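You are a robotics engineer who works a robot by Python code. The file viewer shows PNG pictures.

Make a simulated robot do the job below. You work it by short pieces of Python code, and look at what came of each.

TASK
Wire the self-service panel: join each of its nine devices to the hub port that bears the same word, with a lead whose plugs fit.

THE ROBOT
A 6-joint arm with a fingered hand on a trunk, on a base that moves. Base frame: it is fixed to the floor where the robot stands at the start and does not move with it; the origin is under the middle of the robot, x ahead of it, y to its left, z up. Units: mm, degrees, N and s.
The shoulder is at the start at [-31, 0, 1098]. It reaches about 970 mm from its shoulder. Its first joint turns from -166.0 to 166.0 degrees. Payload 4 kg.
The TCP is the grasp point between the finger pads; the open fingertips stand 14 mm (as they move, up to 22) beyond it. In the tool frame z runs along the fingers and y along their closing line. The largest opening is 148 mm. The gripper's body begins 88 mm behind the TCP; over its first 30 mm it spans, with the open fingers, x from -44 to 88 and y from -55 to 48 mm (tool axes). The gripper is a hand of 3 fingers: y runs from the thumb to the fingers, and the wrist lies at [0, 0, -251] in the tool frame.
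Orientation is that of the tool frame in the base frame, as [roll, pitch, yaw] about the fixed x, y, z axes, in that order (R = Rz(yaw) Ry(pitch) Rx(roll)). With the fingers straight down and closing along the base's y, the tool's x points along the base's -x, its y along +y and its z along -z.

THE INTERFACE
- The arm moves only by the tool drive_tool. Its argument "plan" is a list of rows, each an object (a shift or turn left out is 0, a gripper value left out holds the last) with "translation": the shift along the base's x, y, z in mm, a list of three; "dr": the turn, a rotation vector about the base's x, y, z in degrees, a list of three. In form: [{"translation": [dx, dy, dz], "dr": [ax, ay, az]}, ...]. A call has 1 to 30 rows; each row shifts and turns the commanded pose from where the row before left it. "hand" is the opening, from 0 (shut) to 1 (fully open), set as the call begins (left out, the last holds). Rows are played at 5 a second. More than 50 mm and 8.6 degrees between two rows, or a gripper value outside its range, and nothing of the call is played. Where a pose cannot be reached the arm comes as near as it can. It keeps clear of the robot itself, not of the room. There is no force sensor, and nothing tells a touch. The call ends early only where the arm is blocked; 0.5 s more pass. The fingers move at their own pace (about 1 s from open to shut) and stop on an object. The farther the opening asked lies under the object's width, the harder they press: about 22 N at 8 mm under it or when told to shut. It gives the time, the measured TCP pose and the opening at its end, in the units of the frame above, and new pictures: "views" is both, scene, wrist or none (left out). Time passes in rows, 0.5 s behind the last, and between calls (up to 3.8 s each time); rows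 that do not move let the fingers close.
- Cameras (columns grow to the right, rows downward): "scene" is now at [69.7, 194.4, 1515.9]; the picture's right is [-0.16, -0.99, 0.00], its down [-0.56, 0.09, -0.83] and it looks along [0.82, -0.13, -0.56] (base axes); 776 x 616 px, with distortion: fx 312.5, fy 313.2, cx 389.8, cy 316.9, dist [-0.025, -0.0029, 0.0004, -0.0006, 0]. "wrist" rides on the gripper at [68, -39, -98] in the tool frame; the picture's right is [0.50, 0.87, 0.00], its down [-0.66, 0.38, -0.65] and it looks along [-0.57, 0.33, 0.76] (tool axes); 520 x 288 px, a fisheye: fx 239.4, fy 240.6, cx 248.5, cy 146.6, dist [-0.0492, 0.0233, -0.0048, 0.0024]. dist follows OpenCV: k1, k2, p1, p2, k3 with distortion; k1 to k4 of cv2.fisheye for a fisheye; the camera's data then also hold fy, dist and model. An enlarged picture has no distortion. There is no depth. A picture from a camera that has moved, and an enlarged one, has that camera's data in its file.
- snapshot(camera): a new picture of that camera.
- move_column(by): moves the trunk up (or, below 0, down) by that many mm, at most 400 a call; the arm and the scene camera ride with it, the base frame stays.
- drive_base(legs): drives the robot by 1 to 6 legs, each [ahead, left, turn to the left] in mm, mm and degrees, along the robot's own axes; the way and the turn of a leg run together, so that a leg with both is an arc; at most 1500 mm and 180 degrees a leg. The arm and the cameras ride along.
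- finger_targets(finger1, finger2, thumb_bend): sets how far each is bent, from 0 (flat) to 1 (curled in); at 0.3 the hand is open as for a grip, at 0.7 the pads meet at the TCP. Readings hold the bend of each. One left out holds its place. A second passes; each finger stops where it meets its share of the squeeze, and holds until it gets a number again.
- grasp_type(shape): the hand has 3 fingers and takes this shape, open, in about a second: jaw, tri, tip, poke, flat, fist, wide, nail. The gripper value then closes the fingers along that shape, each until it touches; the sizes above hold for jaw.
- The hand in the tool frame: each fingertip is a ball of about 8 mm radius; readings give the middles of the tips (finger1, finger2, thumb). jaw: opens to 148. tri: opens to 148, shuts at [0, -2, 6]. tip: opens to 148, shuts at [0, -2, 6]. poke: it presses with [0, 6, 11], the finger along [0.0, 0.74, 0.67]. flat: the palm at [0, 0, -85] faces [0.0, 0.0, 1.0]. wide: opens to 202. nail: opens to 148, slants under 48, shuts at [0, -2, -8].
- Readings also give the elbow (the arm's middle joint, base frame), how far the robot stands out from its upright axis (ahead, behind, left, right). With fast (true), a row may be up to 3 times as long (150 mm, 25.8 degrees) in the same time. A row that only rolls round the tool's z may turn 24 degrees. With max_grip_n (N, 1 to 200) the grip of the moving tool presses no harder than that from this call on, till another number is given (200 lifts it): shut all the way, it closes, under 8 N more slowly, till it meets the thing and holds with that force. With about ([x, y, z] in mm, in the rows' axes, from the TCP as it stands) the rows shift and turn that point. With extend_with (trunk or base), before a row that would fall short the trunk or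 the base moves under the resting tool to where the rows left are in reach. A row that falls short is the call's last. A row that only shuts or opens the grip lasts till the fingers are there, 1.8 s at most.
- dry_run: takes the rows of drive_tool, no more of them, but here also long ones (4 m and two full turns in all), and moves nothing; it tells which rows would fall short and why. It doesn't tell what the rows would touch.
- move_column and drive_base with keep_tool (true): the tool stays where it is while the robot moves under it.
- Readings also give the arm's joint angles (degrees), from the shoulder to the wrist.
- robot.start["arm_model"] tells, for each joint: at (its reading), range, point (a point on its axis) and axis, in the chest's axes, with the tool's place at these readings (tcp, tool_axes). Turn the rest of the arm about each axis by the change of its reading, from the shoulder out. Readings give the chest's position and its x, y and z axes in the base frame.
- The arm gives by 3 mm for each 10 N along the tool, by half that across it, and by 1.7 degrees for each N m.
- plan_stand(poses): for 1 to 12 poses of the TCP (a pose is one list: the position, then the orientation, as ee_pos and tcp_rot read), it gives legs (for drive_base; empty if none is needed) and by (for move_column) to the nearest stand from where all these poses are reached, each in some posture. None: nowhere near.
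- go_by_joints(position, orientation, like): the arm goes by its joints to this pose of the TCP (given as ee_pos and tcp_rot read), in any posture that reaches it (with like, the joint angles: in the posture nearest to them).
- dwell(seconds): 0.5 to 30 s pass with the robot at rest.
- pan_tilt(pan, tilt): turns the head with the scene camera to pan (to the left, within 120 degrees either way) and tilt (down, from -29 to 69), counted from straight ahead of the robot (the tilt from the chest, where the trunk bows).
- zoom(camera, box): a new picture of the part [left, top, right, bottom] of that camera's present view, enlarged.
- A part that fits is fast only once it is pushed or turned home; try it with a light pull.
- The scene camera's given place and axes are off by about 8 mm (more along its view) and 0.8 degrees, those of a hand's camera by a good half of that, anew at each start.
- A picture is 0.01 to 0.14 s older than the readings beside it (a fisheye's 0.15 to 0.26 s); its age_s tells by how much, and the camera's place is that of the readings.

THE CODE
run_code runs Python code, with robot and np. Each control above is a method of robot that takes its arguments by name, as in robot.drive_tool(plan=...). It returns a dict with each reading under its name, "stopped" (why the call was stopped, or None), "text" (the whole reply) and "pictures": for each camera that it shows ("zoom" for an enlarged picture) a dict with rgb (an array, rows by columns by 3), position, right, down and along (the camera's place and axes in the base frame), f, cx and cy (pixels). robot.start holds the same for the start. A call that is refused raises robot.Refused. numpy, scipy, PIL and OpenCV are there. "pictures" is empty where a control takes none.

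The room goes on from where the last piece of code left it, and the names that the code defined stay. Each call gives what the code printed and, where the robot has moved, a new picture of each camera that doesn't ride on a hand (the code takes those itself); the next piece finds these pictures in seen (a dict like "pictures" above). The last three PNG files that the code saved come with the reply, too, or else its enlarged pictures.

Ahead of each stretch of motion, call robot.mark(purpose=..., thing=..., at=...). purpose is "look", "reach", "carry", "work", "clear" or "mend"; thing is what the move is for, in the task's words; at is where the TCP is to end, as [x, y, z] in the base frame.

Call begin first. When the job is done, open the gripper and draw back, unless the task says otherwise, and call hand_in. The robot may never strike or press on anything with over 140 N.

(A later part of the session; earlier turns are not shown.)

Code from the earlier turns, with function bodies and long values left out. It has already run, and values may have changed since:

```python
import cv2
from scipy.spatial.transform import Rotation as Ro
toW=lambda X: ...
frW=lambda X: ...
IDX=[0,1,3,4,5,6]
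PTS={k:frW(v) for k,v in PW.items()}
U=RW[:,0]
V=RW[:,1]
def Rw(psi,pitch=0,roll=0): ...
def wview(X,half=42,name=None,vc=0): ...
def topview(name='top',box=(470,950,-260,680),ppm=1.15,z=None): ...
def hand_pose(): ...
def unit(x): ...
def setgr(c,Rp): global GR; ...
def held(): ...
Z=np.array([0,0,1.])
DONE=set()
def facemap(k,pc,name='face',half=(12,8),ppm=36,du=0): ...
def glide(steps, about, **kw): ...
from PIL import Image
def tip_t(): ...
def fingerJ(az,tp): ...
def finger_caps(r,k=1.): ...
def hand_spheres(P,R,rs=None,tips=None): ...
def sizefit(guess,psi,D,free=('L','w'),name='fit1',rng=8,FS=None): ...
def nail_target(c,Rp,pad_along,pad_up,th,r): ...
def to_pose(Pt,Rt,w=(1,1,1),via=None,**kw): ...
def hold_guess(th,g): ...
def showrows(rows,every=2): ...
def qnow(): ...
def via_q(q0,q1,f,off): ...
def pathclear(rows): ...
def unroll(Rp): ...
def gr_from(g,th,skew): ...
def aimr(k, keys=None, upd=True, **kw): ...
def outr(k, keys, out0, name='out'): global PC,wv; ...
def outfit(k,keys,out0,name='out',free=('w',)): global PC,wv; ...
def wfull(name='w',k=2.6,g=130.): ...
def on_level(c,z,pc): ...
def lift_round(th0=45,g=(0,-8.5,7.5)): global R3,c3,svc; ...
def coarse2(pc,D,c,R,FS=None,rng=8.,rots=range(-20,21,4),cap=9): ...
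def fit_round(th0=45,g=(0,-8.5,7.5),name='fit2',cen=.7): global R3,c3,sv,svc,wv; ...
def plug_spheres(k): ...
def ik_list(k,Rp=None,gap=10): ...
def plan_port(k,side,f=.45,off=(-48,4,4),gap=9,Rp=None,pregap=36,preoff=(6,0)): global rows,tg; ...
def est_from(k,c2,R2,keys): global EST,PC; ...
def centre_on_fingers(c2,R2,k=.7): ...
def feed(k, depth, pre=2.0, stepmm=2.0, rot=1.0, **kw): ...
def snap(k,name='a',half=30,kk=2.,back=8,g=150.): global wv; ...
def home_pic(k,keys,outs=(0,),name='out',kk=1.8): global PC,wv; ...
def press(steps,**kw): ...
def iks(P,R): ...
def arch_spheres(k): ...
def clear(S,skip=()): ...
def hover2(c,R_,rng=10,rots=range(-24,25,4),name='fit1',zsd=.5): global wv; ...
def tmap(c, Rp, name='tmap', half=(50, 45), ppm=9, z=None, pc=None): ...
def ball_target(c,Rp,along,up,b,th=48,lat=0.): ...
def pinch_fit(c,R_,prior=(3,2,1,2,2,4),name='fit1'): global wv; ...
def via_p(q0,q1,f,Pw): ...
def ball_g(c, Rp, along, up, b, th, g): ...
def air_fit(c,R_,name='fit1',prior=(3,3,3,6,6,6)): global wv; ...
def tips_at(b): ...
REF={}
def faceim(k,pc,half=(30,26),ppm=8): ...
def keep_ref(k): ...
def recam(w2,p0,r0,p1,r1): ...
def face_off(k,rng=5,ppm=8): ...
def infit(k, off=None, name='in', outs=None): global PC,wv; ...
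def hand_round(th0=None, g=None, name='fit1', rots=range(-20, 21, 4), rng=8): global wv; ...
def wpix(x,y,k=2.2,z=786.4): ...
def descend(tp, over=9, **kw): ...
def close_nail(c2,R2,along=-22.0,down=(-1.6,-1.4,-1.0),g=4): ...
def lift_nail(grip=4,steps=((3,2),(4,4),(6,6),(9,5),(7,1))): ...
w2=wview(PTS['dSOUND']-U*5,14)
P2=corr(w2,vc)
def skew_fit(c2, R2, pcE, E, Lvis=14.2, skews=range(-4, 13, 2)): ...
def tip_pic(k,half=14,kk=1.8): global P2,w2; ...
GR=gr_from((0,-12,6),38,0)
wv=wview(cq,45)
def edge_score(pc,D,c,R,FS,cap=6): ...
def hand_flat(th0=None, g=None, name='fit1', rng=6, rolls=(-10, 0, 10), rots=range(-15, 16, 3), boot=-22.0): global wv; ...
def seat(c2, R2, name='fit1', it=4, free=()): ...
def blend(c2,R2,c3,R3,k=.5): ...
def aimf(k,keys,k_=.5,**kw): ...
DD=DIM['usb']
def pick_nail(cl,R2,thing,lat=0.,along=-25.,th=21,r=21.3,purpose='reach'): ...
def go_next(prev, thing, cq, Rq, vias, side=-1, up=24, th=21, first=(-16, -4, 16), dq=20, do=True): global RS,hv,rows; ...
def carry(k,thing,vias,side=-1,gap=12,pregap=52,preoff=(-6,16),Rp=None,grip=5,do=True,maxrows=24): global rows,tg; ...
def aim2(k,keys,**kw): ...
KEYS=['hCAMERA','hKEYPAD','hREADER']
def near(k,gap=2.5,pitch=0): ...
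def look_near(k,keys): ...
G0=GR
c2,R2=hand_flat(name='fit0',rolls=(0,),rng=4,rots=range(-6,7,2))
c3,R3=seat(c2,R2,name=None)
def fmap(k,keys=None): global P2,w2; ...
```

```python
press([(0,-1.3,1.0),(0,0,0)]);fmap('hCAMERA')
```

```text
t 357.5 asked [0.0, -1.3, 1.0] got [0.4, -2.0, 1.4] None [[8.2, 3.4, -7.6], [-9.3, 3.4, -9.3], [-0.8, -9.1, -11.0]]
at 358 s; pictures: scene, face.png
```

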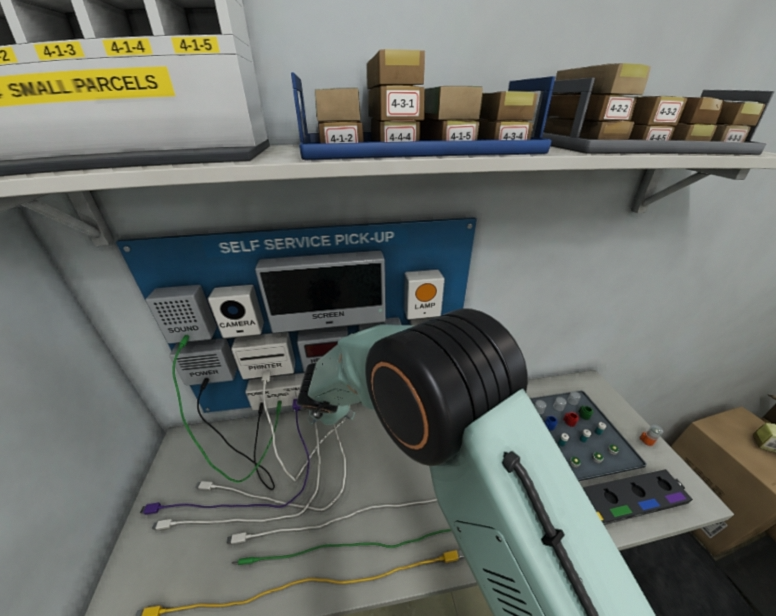

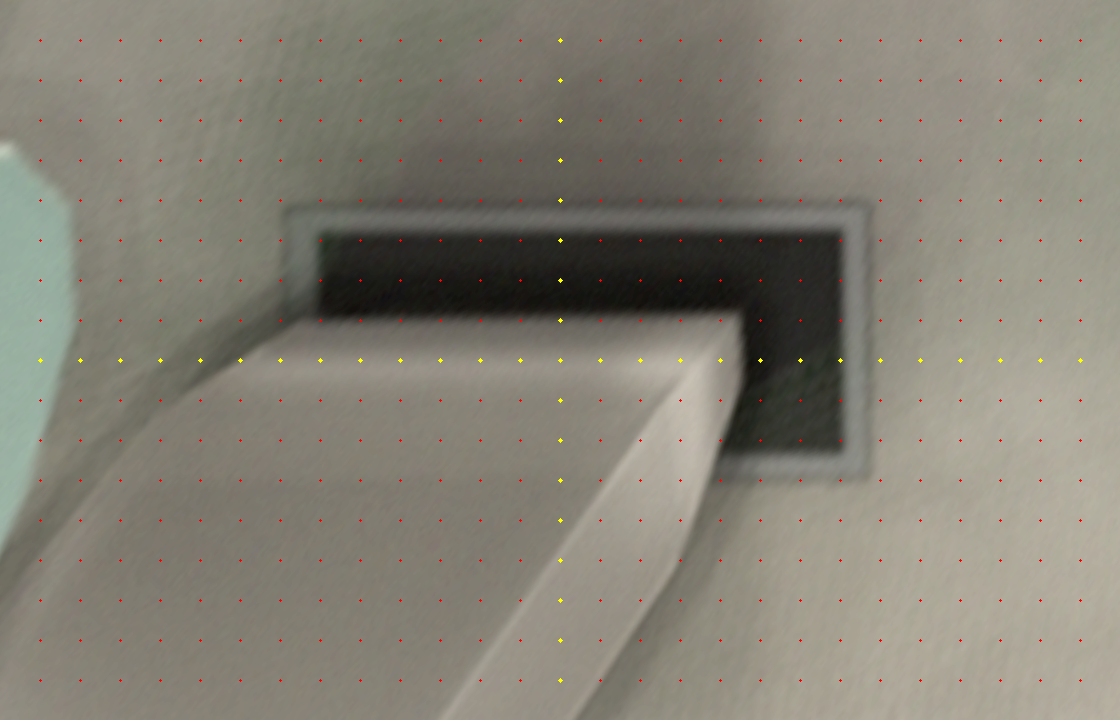

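```python
press([(0.5,-.5,-.7),(1.5,0,0),(1.5,0,0),(.8,0,0)]);fmap('hCAMERA')
```

```text
t 358.6 asked [4.3, -0.5, -0.7] got [3.4, 0.3, -0.3] None [[7.6, 4.4, -8.3], [-8.7, 4.1, -7.9], [-0.8, -9.1, -11.0]]
at 359 s; pictures: scene, face.png
```

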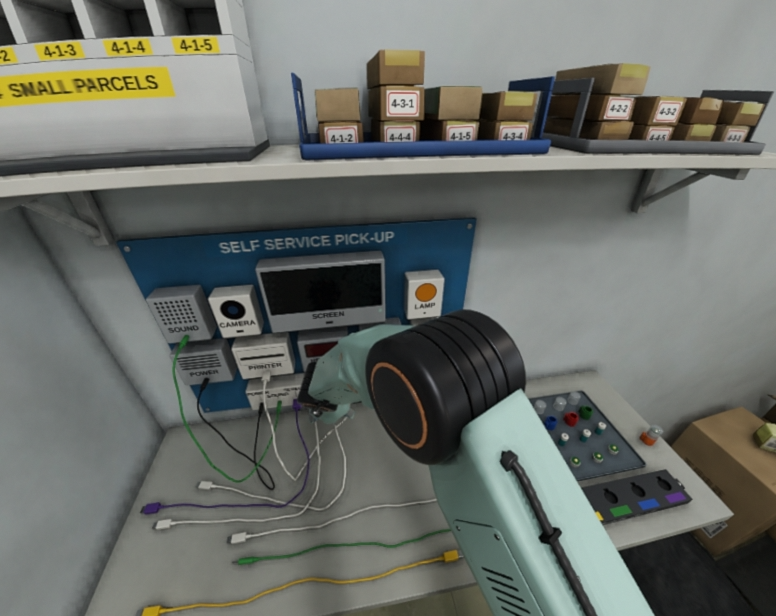

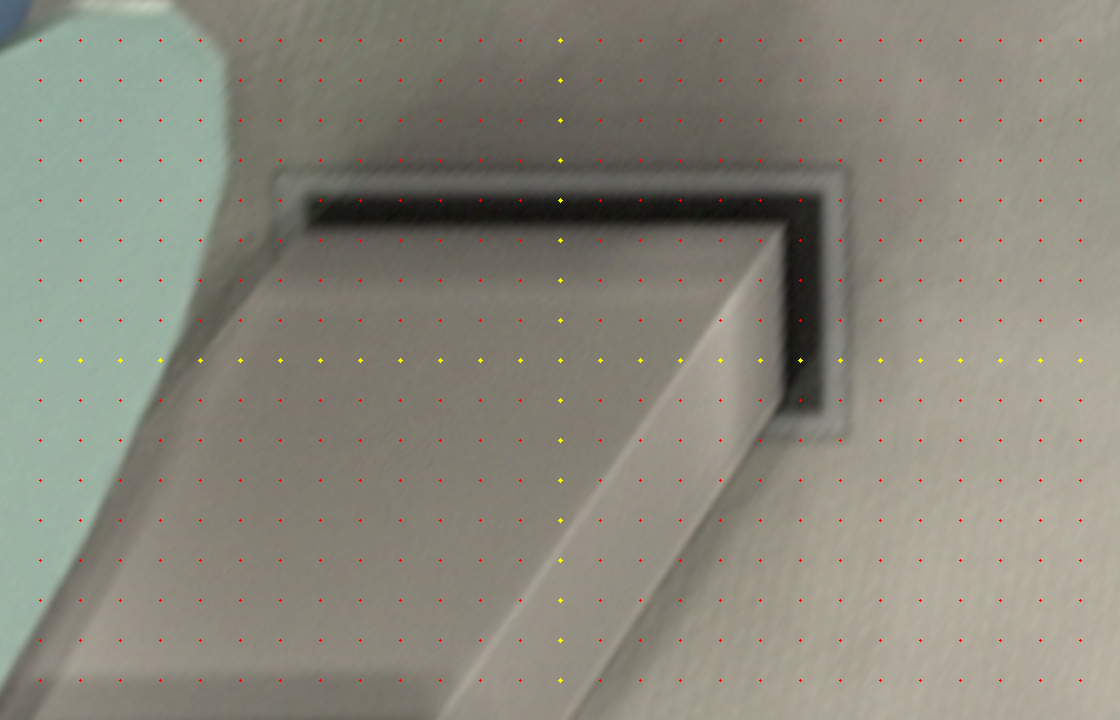

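```python
def ref_manual(k,off):
    w_=wview(PTS[k]+Z*8,42);e=V*off[0]+Z*off[1];a=unit(PTS[k]-w_['position']);REF[k]=faceim(k,dict(w_,position=w_['position']-(e-a*(e@a))))
ref_manual('hCAMERA',(-.12,1.4))
P,R=hand_pose();c,R_=held();ab=R.T@(c-R_[:,0]*24.5-P)
glide([((2,-.3,1.6),(0,-5,0),2),((3,0,.9),(0,-7,0),3)],ab,max_grip_n=10);print(tip_t().tolist())
ci,Ri=infit('hCAMERA');P,R=hand_pose();print(clear(hand_spheres(P,R,tips=tip_t())))
```

```text
t 360.1 got [1.4, -0.5, 2.8] asked [5.1, -0.3, 4.0] None [0.74, 0.74, 0.88]
[[7.6, 4.4, -8.3], [-9.3, 4.6, -8.6], [0.6, -6.7, -11.4]]
face off [2.0, -0.62, 0.83]
coarse [3.24, 1.0, 2.0, -3.0]
body front [-0.96, -0.49, 0.24] rpy [0.1, -4.0, 1.1] TCP [-35.0, -2.2, -1.6] tips [[-44.0, -9.7, 1.2], [-44.1, 7.2, 1.7], [-37.9, -3.0, 11.2]]
{'hub': 15.7, 'low': 23.6, 'up': 115.1, 'wall': 64.2, 'shelf': 320.4, 'table': 98.9, 'lwall': 421.8, 'tray': 347.5, 'plugs': 3.1, 'arch': 3.2}
at 360 s; pictures: scene, in.png
```

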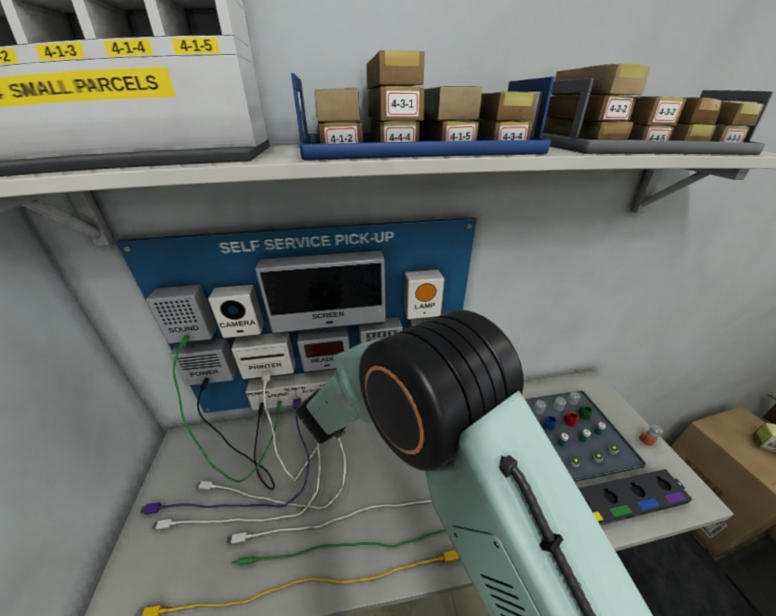

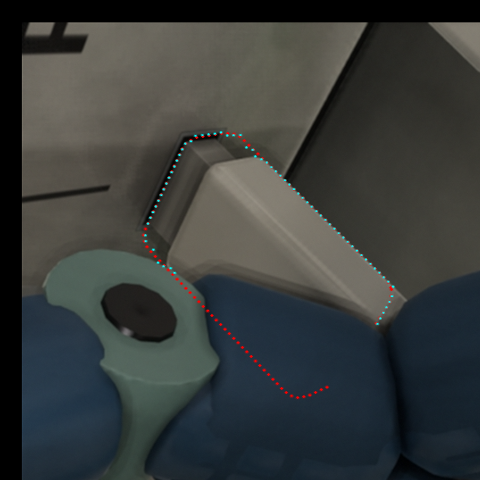

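```python
ci,Ri=infit('hCAMERA',outs=np.arange(3.5,7,.25),name=None)
press([(1.5,.6,1.2),(2.5,.4,.6),(2.5,0,0),(2.5,0,0)],max_grip_n=20)
ci,Ri=infit('hCAMERA');snap('hCAMERA',half=30,kk=1.4,back=12)
```

```text
face off [2.0, -0.62, 0.83]
coarse [3.16, 5.0, 3.0, -2.0]
body front [-5.12, -0.52, -0.09] rpy [0.4, -2.5, 2.1] TCP [-35.0, -2.2, -1.6] tips [[-44.0, -9.7, 1.2], [-44.1, 7.2, 1.7], [-37.9, -3.0, 11.2]]
t 361.2 asked [9.0, 1.0, 1.8] got [5.9, 0.9, 2.4] None [[7.8, 5.4, -8.6], [-7.9, 4.6, -7.8], [-0.2, -5.5, -10.9]]
face off [0.75, 0.38, 0.89]
coarse [3.89, 0.25, 1.0, 1.0]
body front [-0.09, -0.05, 0.24] rpy [-0.3, 0.3, 0.7] TCP [-29.8, -0.7, 0.7] tips [[-39.7, -8.4, 3.1], [-38.4, 7.3, 3.3], [-33.3, -0.7, 12.4]]
at 361 s; pictures: scene, in.png, a.png
```

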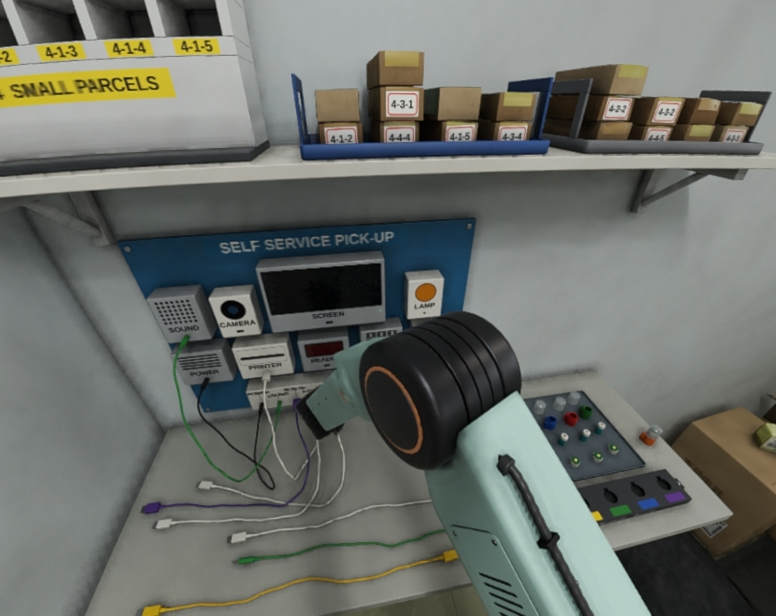

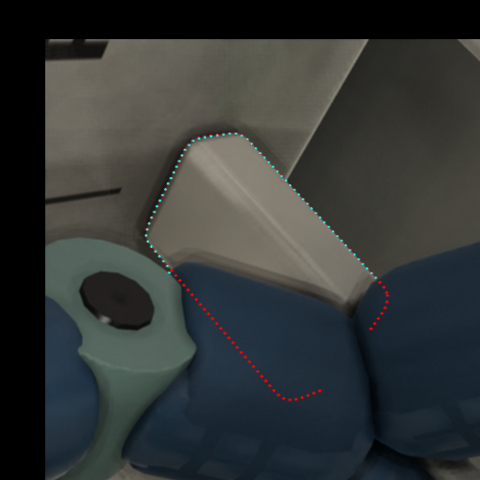

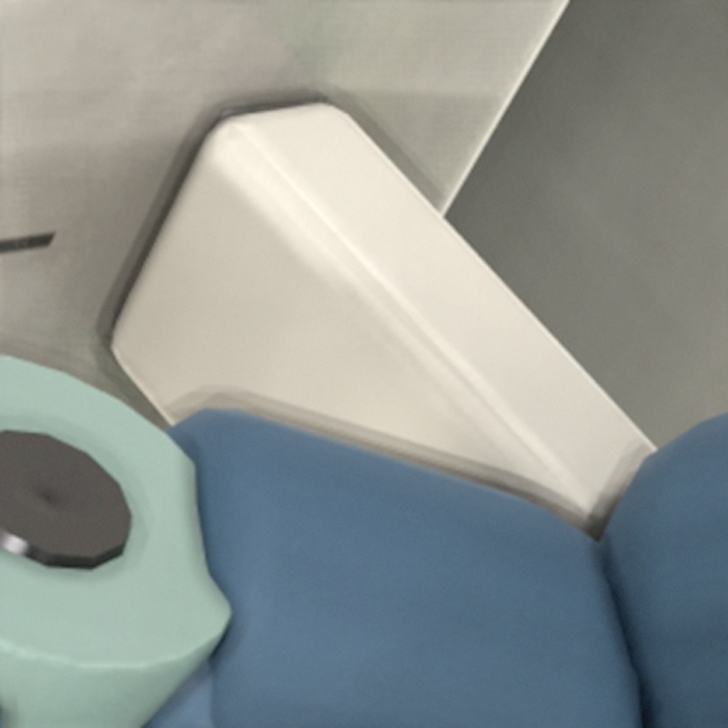

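```python
def tug(k,n=12):
    press([(-3,0,0),(-4,0,0),(-(n-7)*.58,0,0),(-(n-7)*.42,0,0)],max_grip_n=12)
    ci,Ri=infit(k,outs=np.arange(-1,5,.25));out=-toW(ci+Ri[:,0]*DD['L']/2-PTS[k])[0];assert out<.8,out;DONE.add(k)
tug('hCAMERA',12.5)
cq=frW([642,-152,783.4]);Rq=Rw(-90)
go_next('white plug in hub CAMERA','white lead, right plug (for hub READER)',cq,Rq,[(.2,(795,140,942)),(.62,(700,-40,905))])
topview('top',box=(480,950,-280,620),ppm=1.35)
c2,R2=hover2(cq,Rq,zsd=1.5);cl=on_level(c2,783.4,wv)
```

```text
t 362.4 asked [-12.5, 0.0, 0.0] got [-3.2, 0.5, -0.0] None [[8.2, 2.8, -6.6], [-8.2, 2.8, -7.5], [-0.1, -7.1, -9.2]]
face off [2.12, -0.5, 0.82]
coarse [3.87, 0.0, 1.0, 0.0]
body front [-0.03, -0.01, 0.02] rpy [-0.9, 0.0, 0.7] TCP [-32.3, -0.9, 0.6] tips [[-39.0, -9.1, 3.3], [-39.4, 7.3, 4.3], [-33.5, -1.1, 12.2]]
rows 14 max 42 7.5 clear {'hub': 7.5, 'low': 15.1, 'table': 20.6, 'tray': 32.4, 'plugs': -0.3, 'arch': 3.5} q [[-28, 38, 98, 76, -22, 124], [-28, 35, 102, 78, -22, 125], [-27, 25, 112, 87, -23, 127], [-13, 19, 125, 110, -26, 132], [-1, 33, 120, 131, -28, 137]]
path [[855, 192, 891], [818, 166, 932], [772, 105, 935], [735, 32, 918], [704, -30, 907], [684, -76, 888], [658, -114, 845], [642, -139, 804]]
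dry: every row is in reach
t 363.4 at [791.9 138.  941.4] q [-27.  25. 112.  86. -24. 128.] bend [0.72, 0.72, 0.6]
t 366.0 at [ 639.8 -141.   803.6] err [-2.2 -1.7 -0.1] [-0.0, -0.0, 0.07] q [ -0.  33. 120. 130. -28. 137.] bend [0.68, 0.68, 0.56]
fit c [643.57, -156.27, 783.53] rpy [0.1, 0.0, -89.3] {} n [114] sd [0.14, 0.07, 0.25, 0.45, 0.48, 0.32]
tips in plug [[-28.7, -20.8, 23.0], [-28.4, 14.6, 24.0]] seen - expected [1.6, -4.3, 0.1]
at 366 s; pictures: scene, in.png, top.png, fit1.png
```

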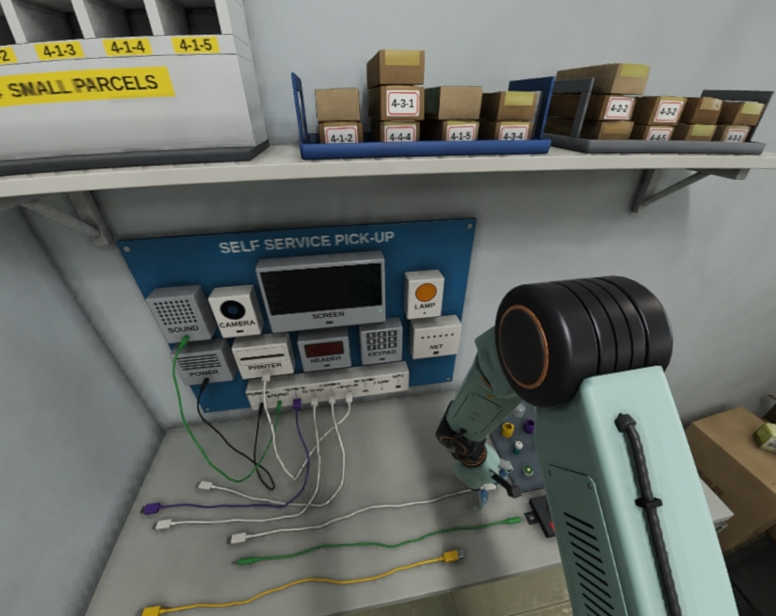

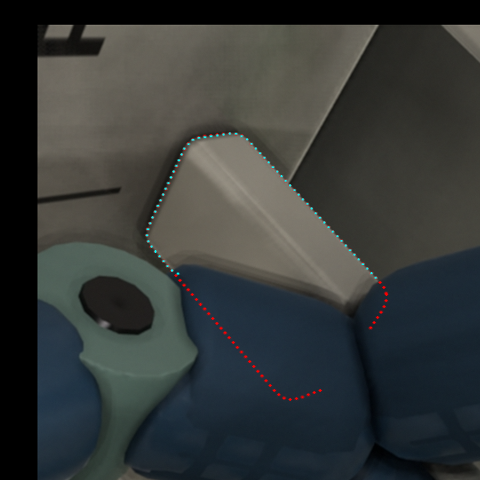

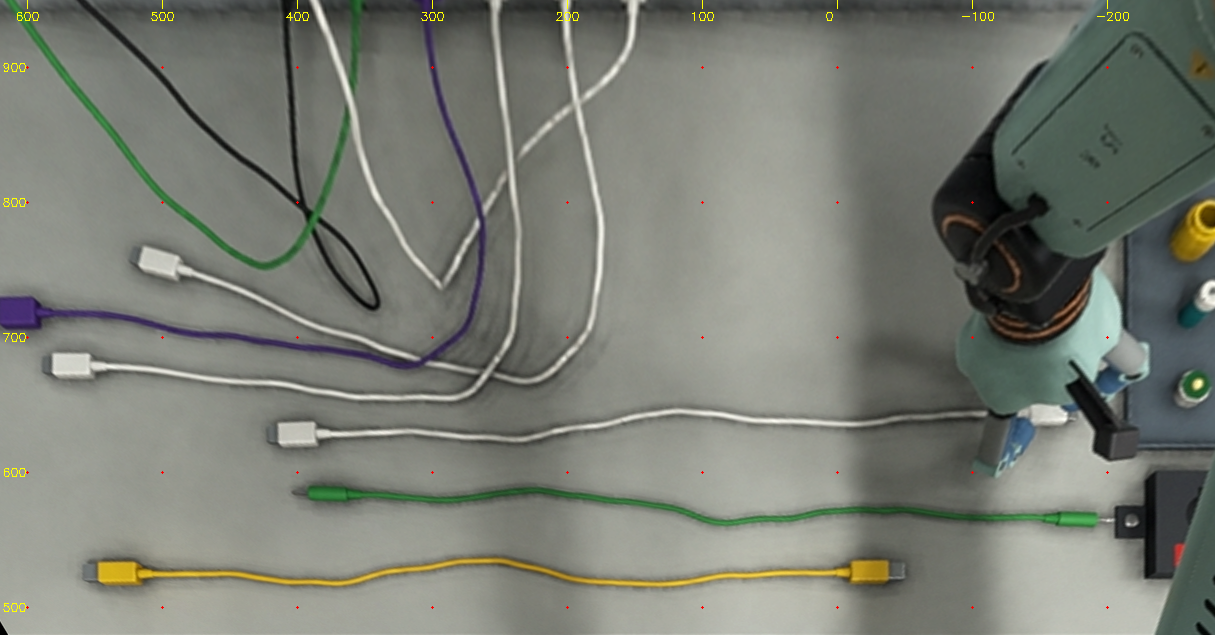

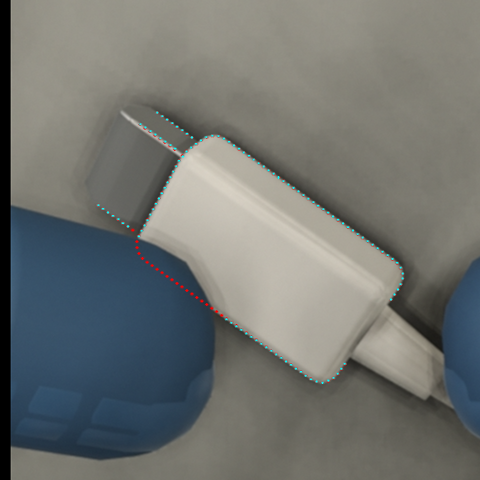

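```python
c2,R2=pick_nail(cl,R2,'white lead, right plug (for hub READER)',lat=0,along=-28.6,th=21)
w_=abs(tip_t()[0,0]-tip_t()[1,0]);print(w_);assert w_<20
robot.mark(purpose='carry',thing='white lead, right plug to hub READER',at=(PTS['hREADER']-U*40).round().tolist())
lift_nail();c2,R2=hand_flat(35,(0,-14,9),name='fit1');RS=(9,9,10);c3,R3=seat(c2,R2,name=None);setgr(*blend(c2,R2,c3,R3))
print(ik_list('hREADER',gap=50),ik_list('hREADER',gap=-8),qnow()[IDX].round())
```

```text
t 366.9 at [643.9, -139.5, 783.7] left [-0.4, -1.0, 0.1] None
fit c [644.39, -154.75, 780.69] rpy [0.1, -0.0, -89.1] {} n [91] sd [0.15, 0.07, 0.25, 0.47, 0.47, 0.35]
tips in plug [[-27.8, -17.9, 7.3], [-27.3, 17.6, 7.6]] seen - expected [0.7, 1.5, -2.7]
t 368.5 None [0.74, 0.74, 0.6]
[[9.0, 3.8, -7.9], [-7.8, 4.0, -7.5], [0.7, -13.0, -10.8]] [ 643.  -137.8  783.1]
fit c [644.45, -153.98, 781.21] rpy [-0.6, -0.5, -89.5] {} n [74] sd [0.43, 0.27, 0.76, 1.27, 1.76, 0.78]
tips in plug [[-22.5, -10.4, 8.0], [-22.5, 6.4, 7.8]] th_eff 20.6 skew -0.0
16.8
369.9 [[9.0, 3.8, -7.9], [-7.8, 4.0, -7.5], [-0.1, -13.2, -10.0]] [ 644.4 -137.2  809.2]
fit c [646.63, -155.42, 810.01] rpy [-1.3, -15.0, -90.3] {} n [88] sd [0.26, 0.31, 0.44, 1.21, 0.99, 0.89]
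score 5.68 in tool [-2.25, -15.38, 10.72] th_eff 24.1 skew 0.8 roll -1.4 tips in plug [[-25.0, -11.8, 8.9], [-25.2, 5.0, 8.8], [-10.4, -2.7, 18.0]]
fit c [643.3, -152.34, 814.71] rpy [-3.9, -13.2, -90.3] {} n [80] sd [0.09, 0.13, 0.16, 1.23, 0.8, 0.91]
seated: in tool [1.06, -15.92, 5.12] th_eff 25.9 skew 0.8 roll -3.9 tips in plug [[-23.3, -8.5, 2.5], [-23.5, 8.3, 3.2], [-9.1, 0.2, 12.5]] score 5.3
[[-17, 30, 105, -31, 14, -135], [-17, 30, 105, 149, -14, 45]] [[-15, 36, 92, -18, 20, -149], [-15, 36, 92, 162, -20, 31]] [-10.  39. 116. 117. -46. 157.]
at 370 s; pictures: scene, fit0.png, fit1.png
```

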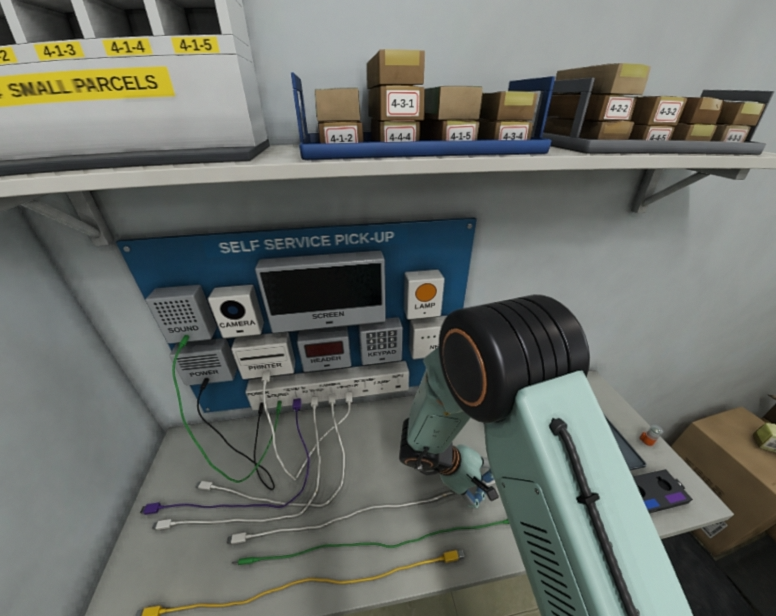

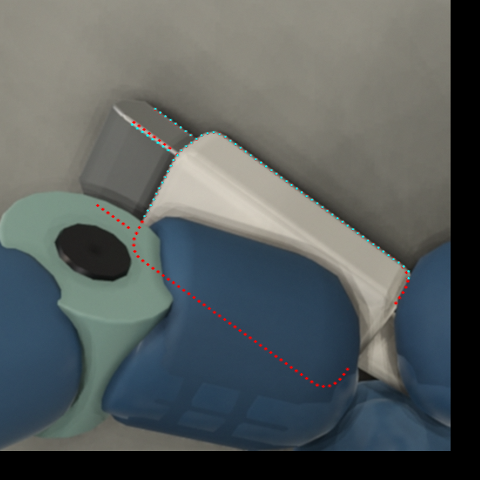

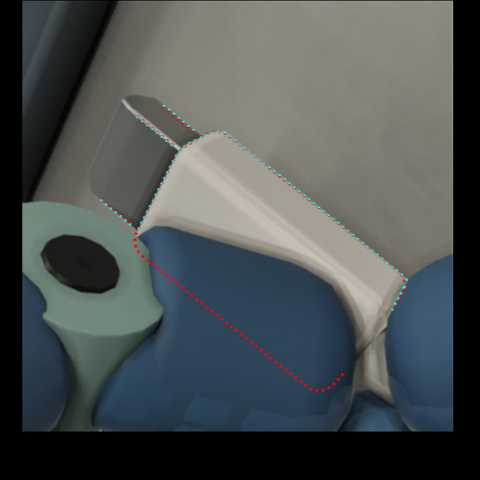

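```python
setgr(c3,R3)
carry('hREADER','white lead, right plug to hub READER',[(.25,(660,-95,862)),(.65,(730,30,915))],gap=14,Rp=Rw(0,-8),preoff=(-10,10),grip=6.5)
KEYS=['hREADER','hLAMP'];c2,R2=hand_flat(name='fit0');est_from('hREADER',c2,R2,KEYS);c3,R3=seat(c2,R2,free=('w','t','wt','tt'));est_from('hREADER',c3,R3,KEYS);keep_ref('hREADER');wfull(k=2.2)
```

```text
rows 15 max 33 7.6 clear {'hub': 21.6, 'low': 31.8, 'table': 22.5, 'plugs': 7.9, 'arch': 6.0} q [[-10, 39, 116, 117, -46, 157], [-13, 26, 126, 105, -37, 150], [-19, 19, 125, 85, -22, 137], [-17, 28, 113, 68, -9, 126], [-16, 33, 104, 92, -8, 102]]
path [[644, -137, 809], [636, -124, 841], [667, -88, 866], [700, -40, 889], [722, 10, 909], [742, 49, 914], [779, 85, 898], [830, 103, 883]]
dry: every row is in reach
t 373.2 at [834.7 105.  882.3] err [-0.9  0.5  1.2] [0.03, -0.01, 0.25] q [-16.  33. 105.  90.  -8. 104.] bend [0.74, 0.74, 0.61]
[[9.1, 1.5, -8.6], [-7.7, 2.2, -8.5], [-0.1, -9.7, -10.4]]
fit c [852.96, 105.9, 886.11] rpy [5.1, -11.3, 0.7] {} n [85] sd [0.46, 0.47, 0.67, 1.01, 1.28, 0.97]
score 5.16 in tool [-0.67, -17.95, 6.91] th_eff 22.7 skew 0.1 roll 1.2 tips in plug [[-23.9, -9.7, 7.0], [-24.5, 7.1, 6.3], [-14.3, -0.3, 12.8]]
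ports [('hREADER', 44)] corr [0.52, -0.27, 0.08, 0.1, 0.15, 0.09] bias -0.07 rms 0.32
tip - port [-12.86, 2.4, 0.5] rpy [4.9, -11.2, 0.7]
fit c [851.85, 104.35, 888.01] rpy [4.6, -11.0, 0.7] {'w': 15.95, 't': 8.94, 'wt': 11.91, 'tt': 4.29} n [79] sd [0.17, 0.12, 0.26, 2.9, 1.44, 1.46]
seated: in tool [0.72, -18.11, 4.61] th_eff 23.0 skew 0.1 roll 0.7 tips in plug [[-23.2, -8.4, 4.6], [-23.8, 8.4, 4.0], [-13.6, 0.9, 10.5]] score 5.05
ports [('hREADER', 44)] corr [0.55, -0.29, 0.03, 0.08, 0.14, 0.1] bias -0.09 rms 0.31
tip - port [-13.96, 0.82, 2.32] rpy [4.4, -10.9, 0.7]
at 373 s; pictures: scene, fit0.png, fit1.png, w.png
```

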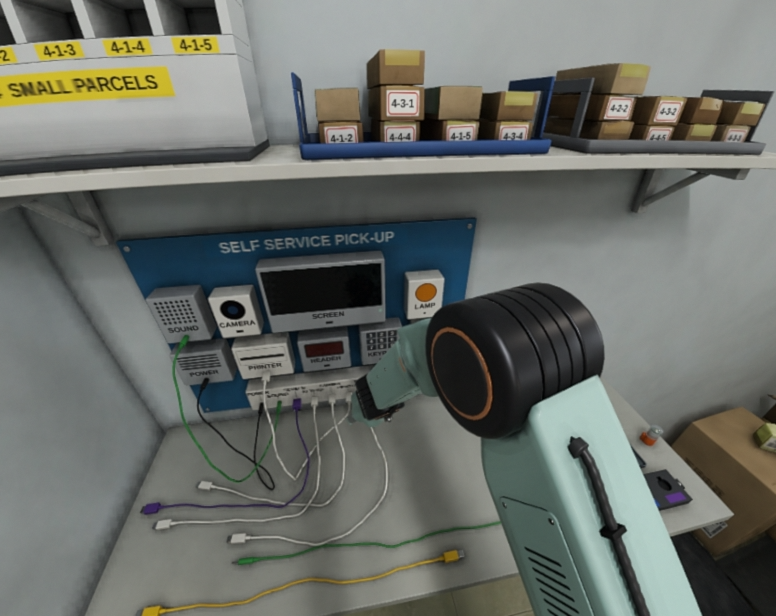

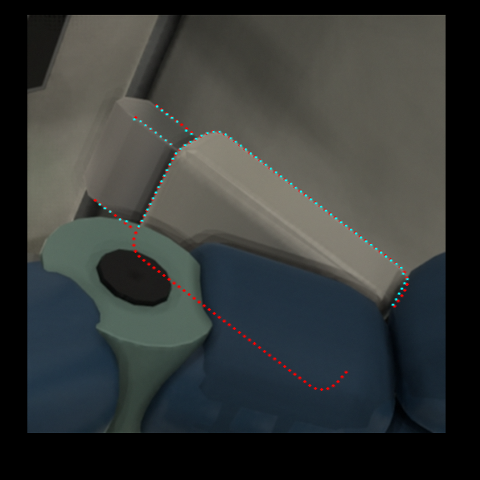

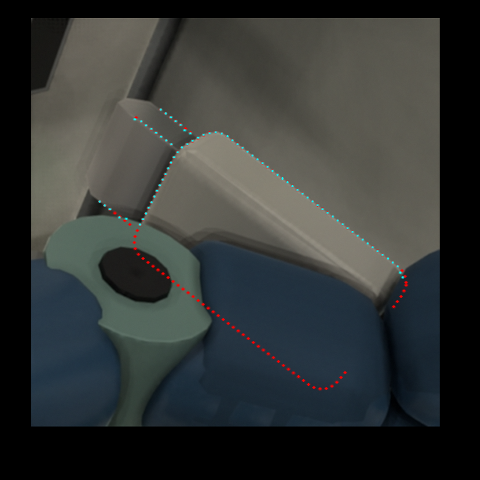

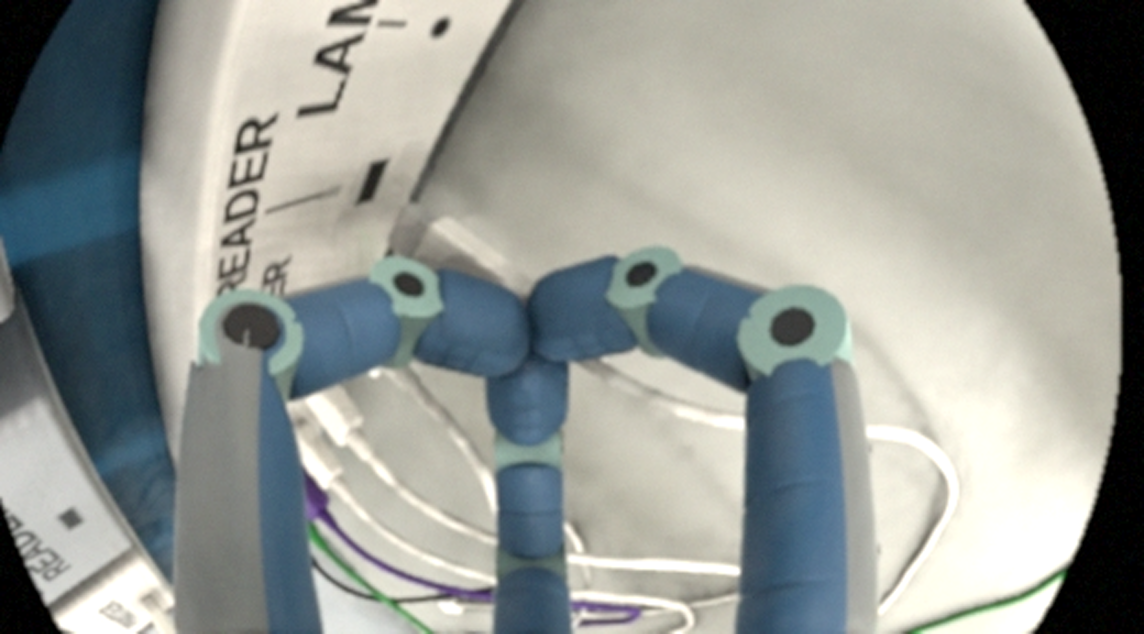

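```python
c4,R4=blend(c2,R2,c3,R3);est_from('hREADER',c4,R4,KEYS)
near('hREADER',3.2,-6.5);c4,R4=look_near('hREADER',KEYS);fmap('hREADER')
```

```text
ports [('hREADER', 44)] corr [0.53, -0.28, 0.06, 0.1, 0.15, 0.09] bias -0.07 rms 0.33
tip - port [-13.41, 1.62, 1.41] rpy [4.6, -11.1, 0.7]
t 374.4 asked [9.6, -1.2, 1.9] [-4.6, 4.5, -1.4] got [10.2, -1.3, 0.1] None [[9.1, 1.5, -8.6], [-7.7, 2.2, -8.5], [-0.1, -9.7, -10.4]]
fit c [863.91, 104.68, 883.99] rpy [-2.6, -8.1, -0.8] {} n [88] sd [0.31, 0.32, 0.58, 1.04, 1.29, 0.84]
score 5.36 in tool [-0.98, -17.99, 7.64] th_eff 21.2 skew 0.9 roll -1.8 tips in plug [[-23.9, -10.7, 7.8], [-24.8, 6.1, 8.0], [-14.2, -1.5, 13.8]]
fit c [862.47, 102.74, 887.11] rpy [-2.7, -6.8, -0.4] {} n [81] sd [0.11, 0.1, 0.19, 0.99, 1.27, 0.85]
seated: in tool [1.01, -18.24, 4.24] th_eff 22.4 skew 0.5 roll -1.8 tips in plug [[-23.1, -8.4, 4.1], [-23.8, 8.4, 4.2], [-13.5, 0.7, 10.3]] score 5.16
ports [('hREADER', 32), ('hLAMP', 30)] corr [0.09, 0.31, -1.49, 0.05, -0.11, 0.25] bias -0.24 rms 0.65
tip - port [-2.33, -0.49, 0.46] rpy [-2.6, -7.4, -0.9]
per mm of gap [1.24, -1.71] model end on map [2.4, -3.52]
{'hub': 7.6, 'low': 23.2, 'up': 101.1, 'wall': 56.1, 'shelf': 285.5, 'table': 98.7, 'lwall': 509.9, 'tray': 270.0, 'plugs': 6.6, 'arch': 4.9}
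at 374 s; pictures: scene, fit0.png, face.png
```

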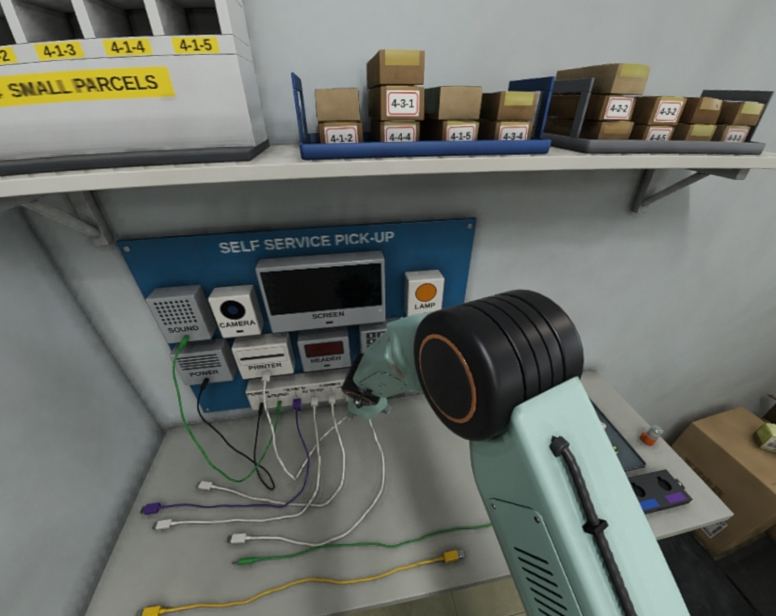

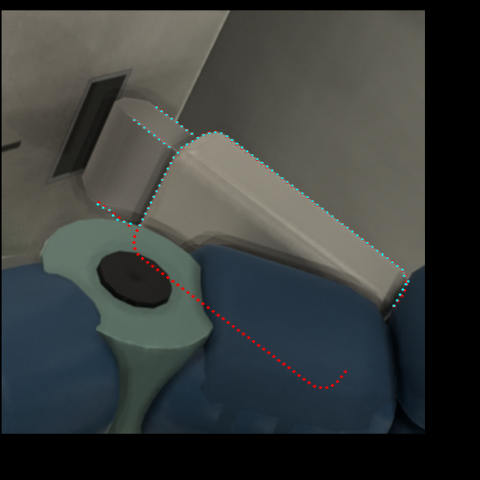

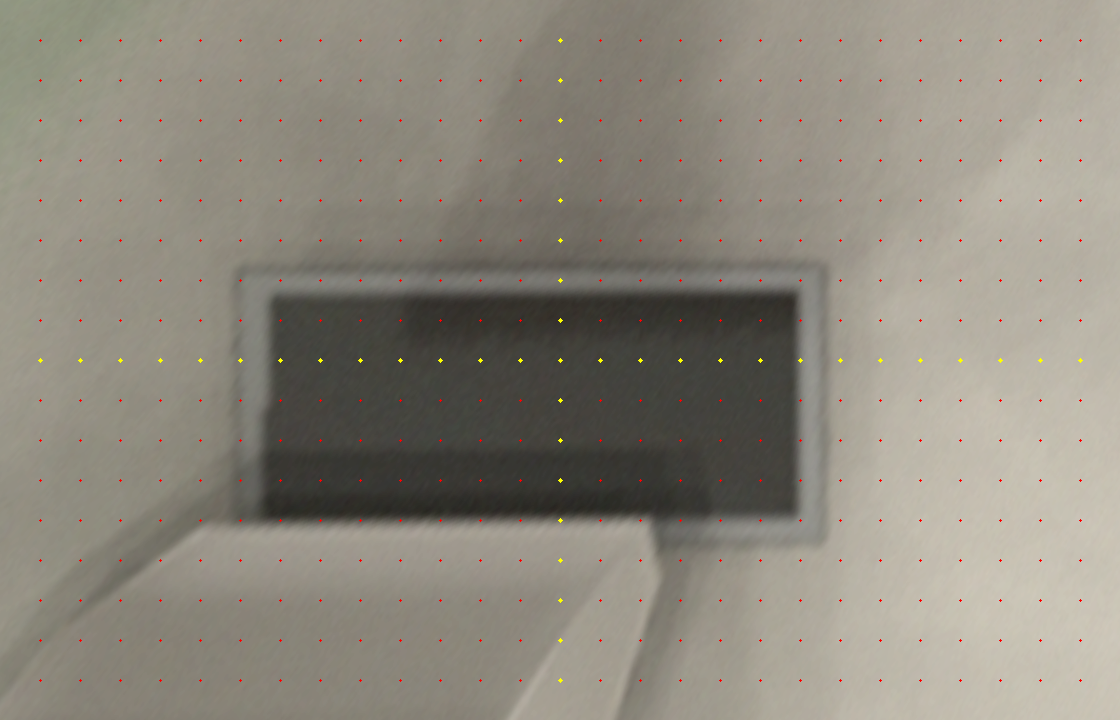

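```python
ref_manual('hREADER',(.66,-1.1))
press([(1,-.1,.3),(1.5,0,0),(1.5,0,0),(.7,0,0)]);fmap('hREADER')
```

```text
t 375.2 asked [4.7, -0.1, 0.3] got [3.1, 0.3, 0.8] None [[9.1, 1.5, -8.6], [-7.7, 2.2, -8.5], [-0.1, -9.7, -10.4]]
at 375 s; pictures: scene, face.png
```

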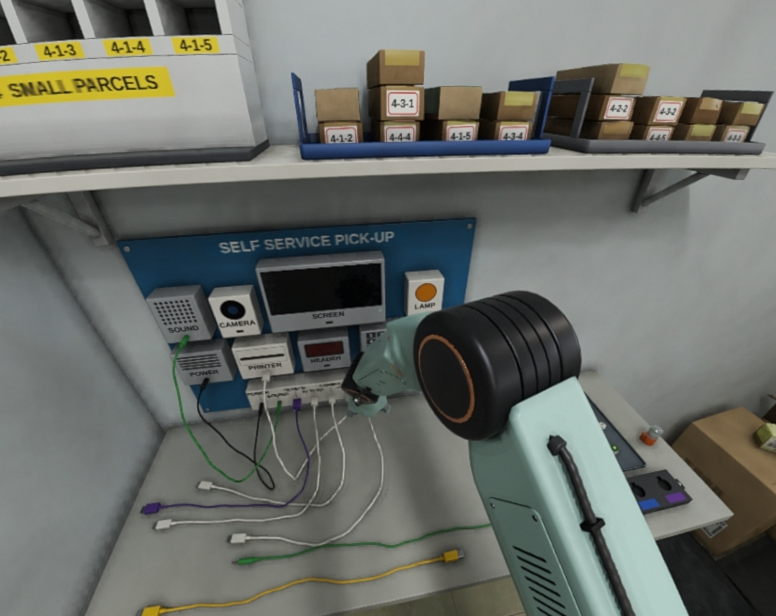

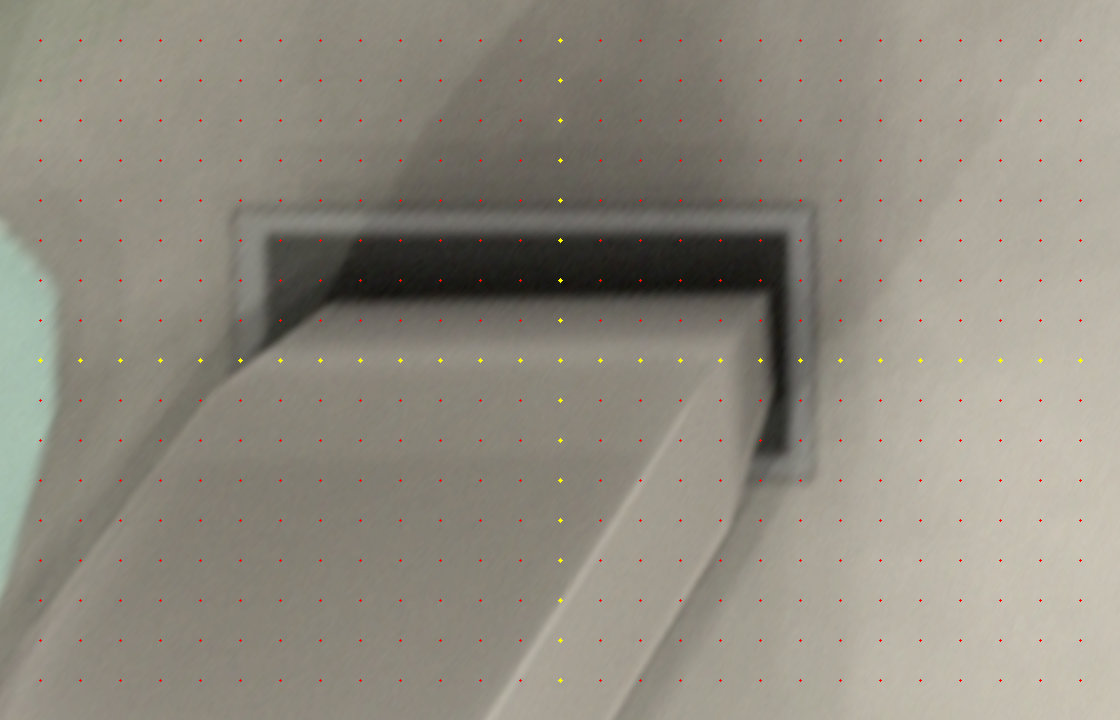

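```python
c2,R2=hand_flat(name='fit0',rolls=(0,),rng=4,rots=range(-6,7,2));c3,R3=seat(c2,R2,name=None);P,R=hand_pose();print(clear(hand_spheres(P,R,tips=tip_t())))
X=P+R@np.array([0,-50,-45.]);w_=wview(X,50);Image.fromarray(cv2.resize(np.clip(255*(w_['rgb']/150.)**.7,0,255).astype(np.uint8),None,fx=1.5,fy=1.5,interpolation=cv2.INTER_CUBIC)).save('a.png');wfull(k=2.2)
```

```text
fit c [866.15, 103.88, 886.53] rpy [-2.4, -7.3, -0.5] {} n [80] sd [0.52, 0.52, 0.96, 1.02, 1.37, 0.86]
score 5.27 in tool [0.12, -18.1, 5.67] th_eff 21.8 skew 0.6 roll -1.5 tips in plug [[-23.4, -9.4, 5.7], [-24.2, 7.4, 5.8], [-13.8, -0.2, 11.8]]
fit c [865.56, 103.09, 887.82] rpy [-2.5, -6.8, -0.3] {} n [79] sd [0.11, 0.1, 0.19, 1.03, 1.35, 0.88]
seated: in tool [0.94, -18.21, 4.27] th_eff 22.4 skew 0.4 roll -1.6 tips in plug [[-23.1, -8.4, 4.2], [-23.8, 8.4, 4.3], [-13.5, 0.7, 10.4]] score 5.12
{'hub': 4.5, 'low': 20.9, 'up': 98.8, 'wall': 53.0, 'shelf': 284.5, 'table': 99.5, 'lwall': 509.5, 'tray': 270.5, 'plugs': 6.4, 'arch': 6.1}
at 375 s; pictures: fit0.png, a.png, w.png
```

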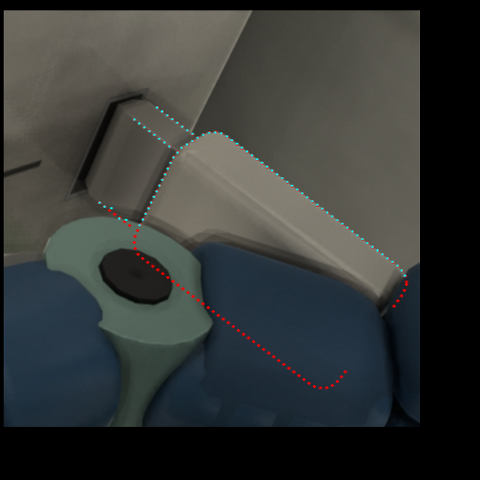

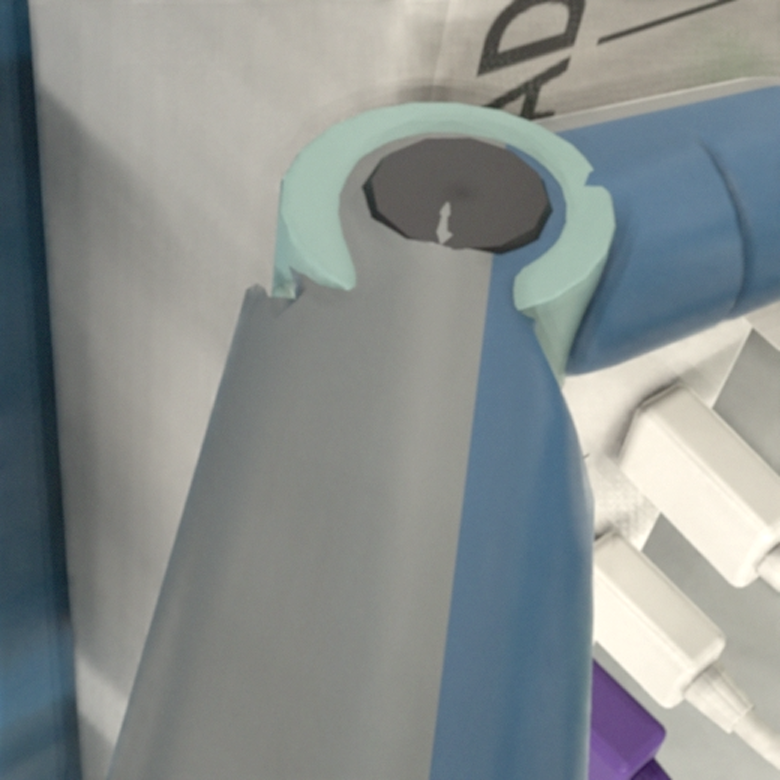

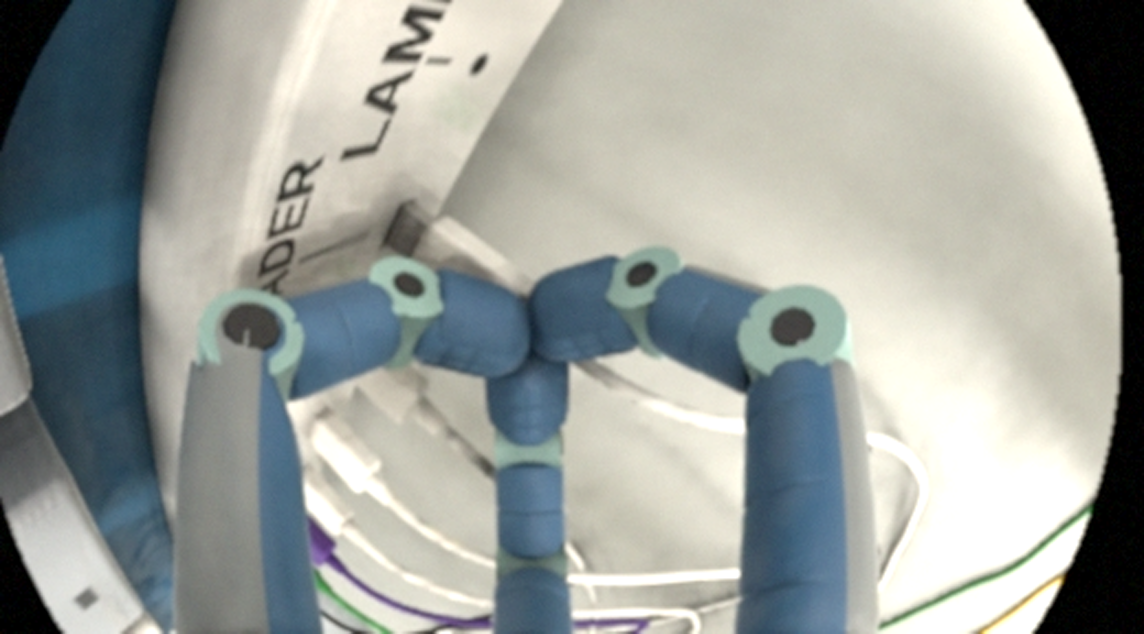

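```python
press([(1.2,.5,0),(1.3,0,.1)]);fmap('hREADER')
```

```text
t 376.1 asked [2.5, 0.5, 0.1] got [2.3, 0.7, 0.9] None [[9.5, 2.8, -7.4], [-6.5, 3.2, -6.7], [0.2, -9.0, -11.1]]
at 376 s; pictures: scene, face.png
```

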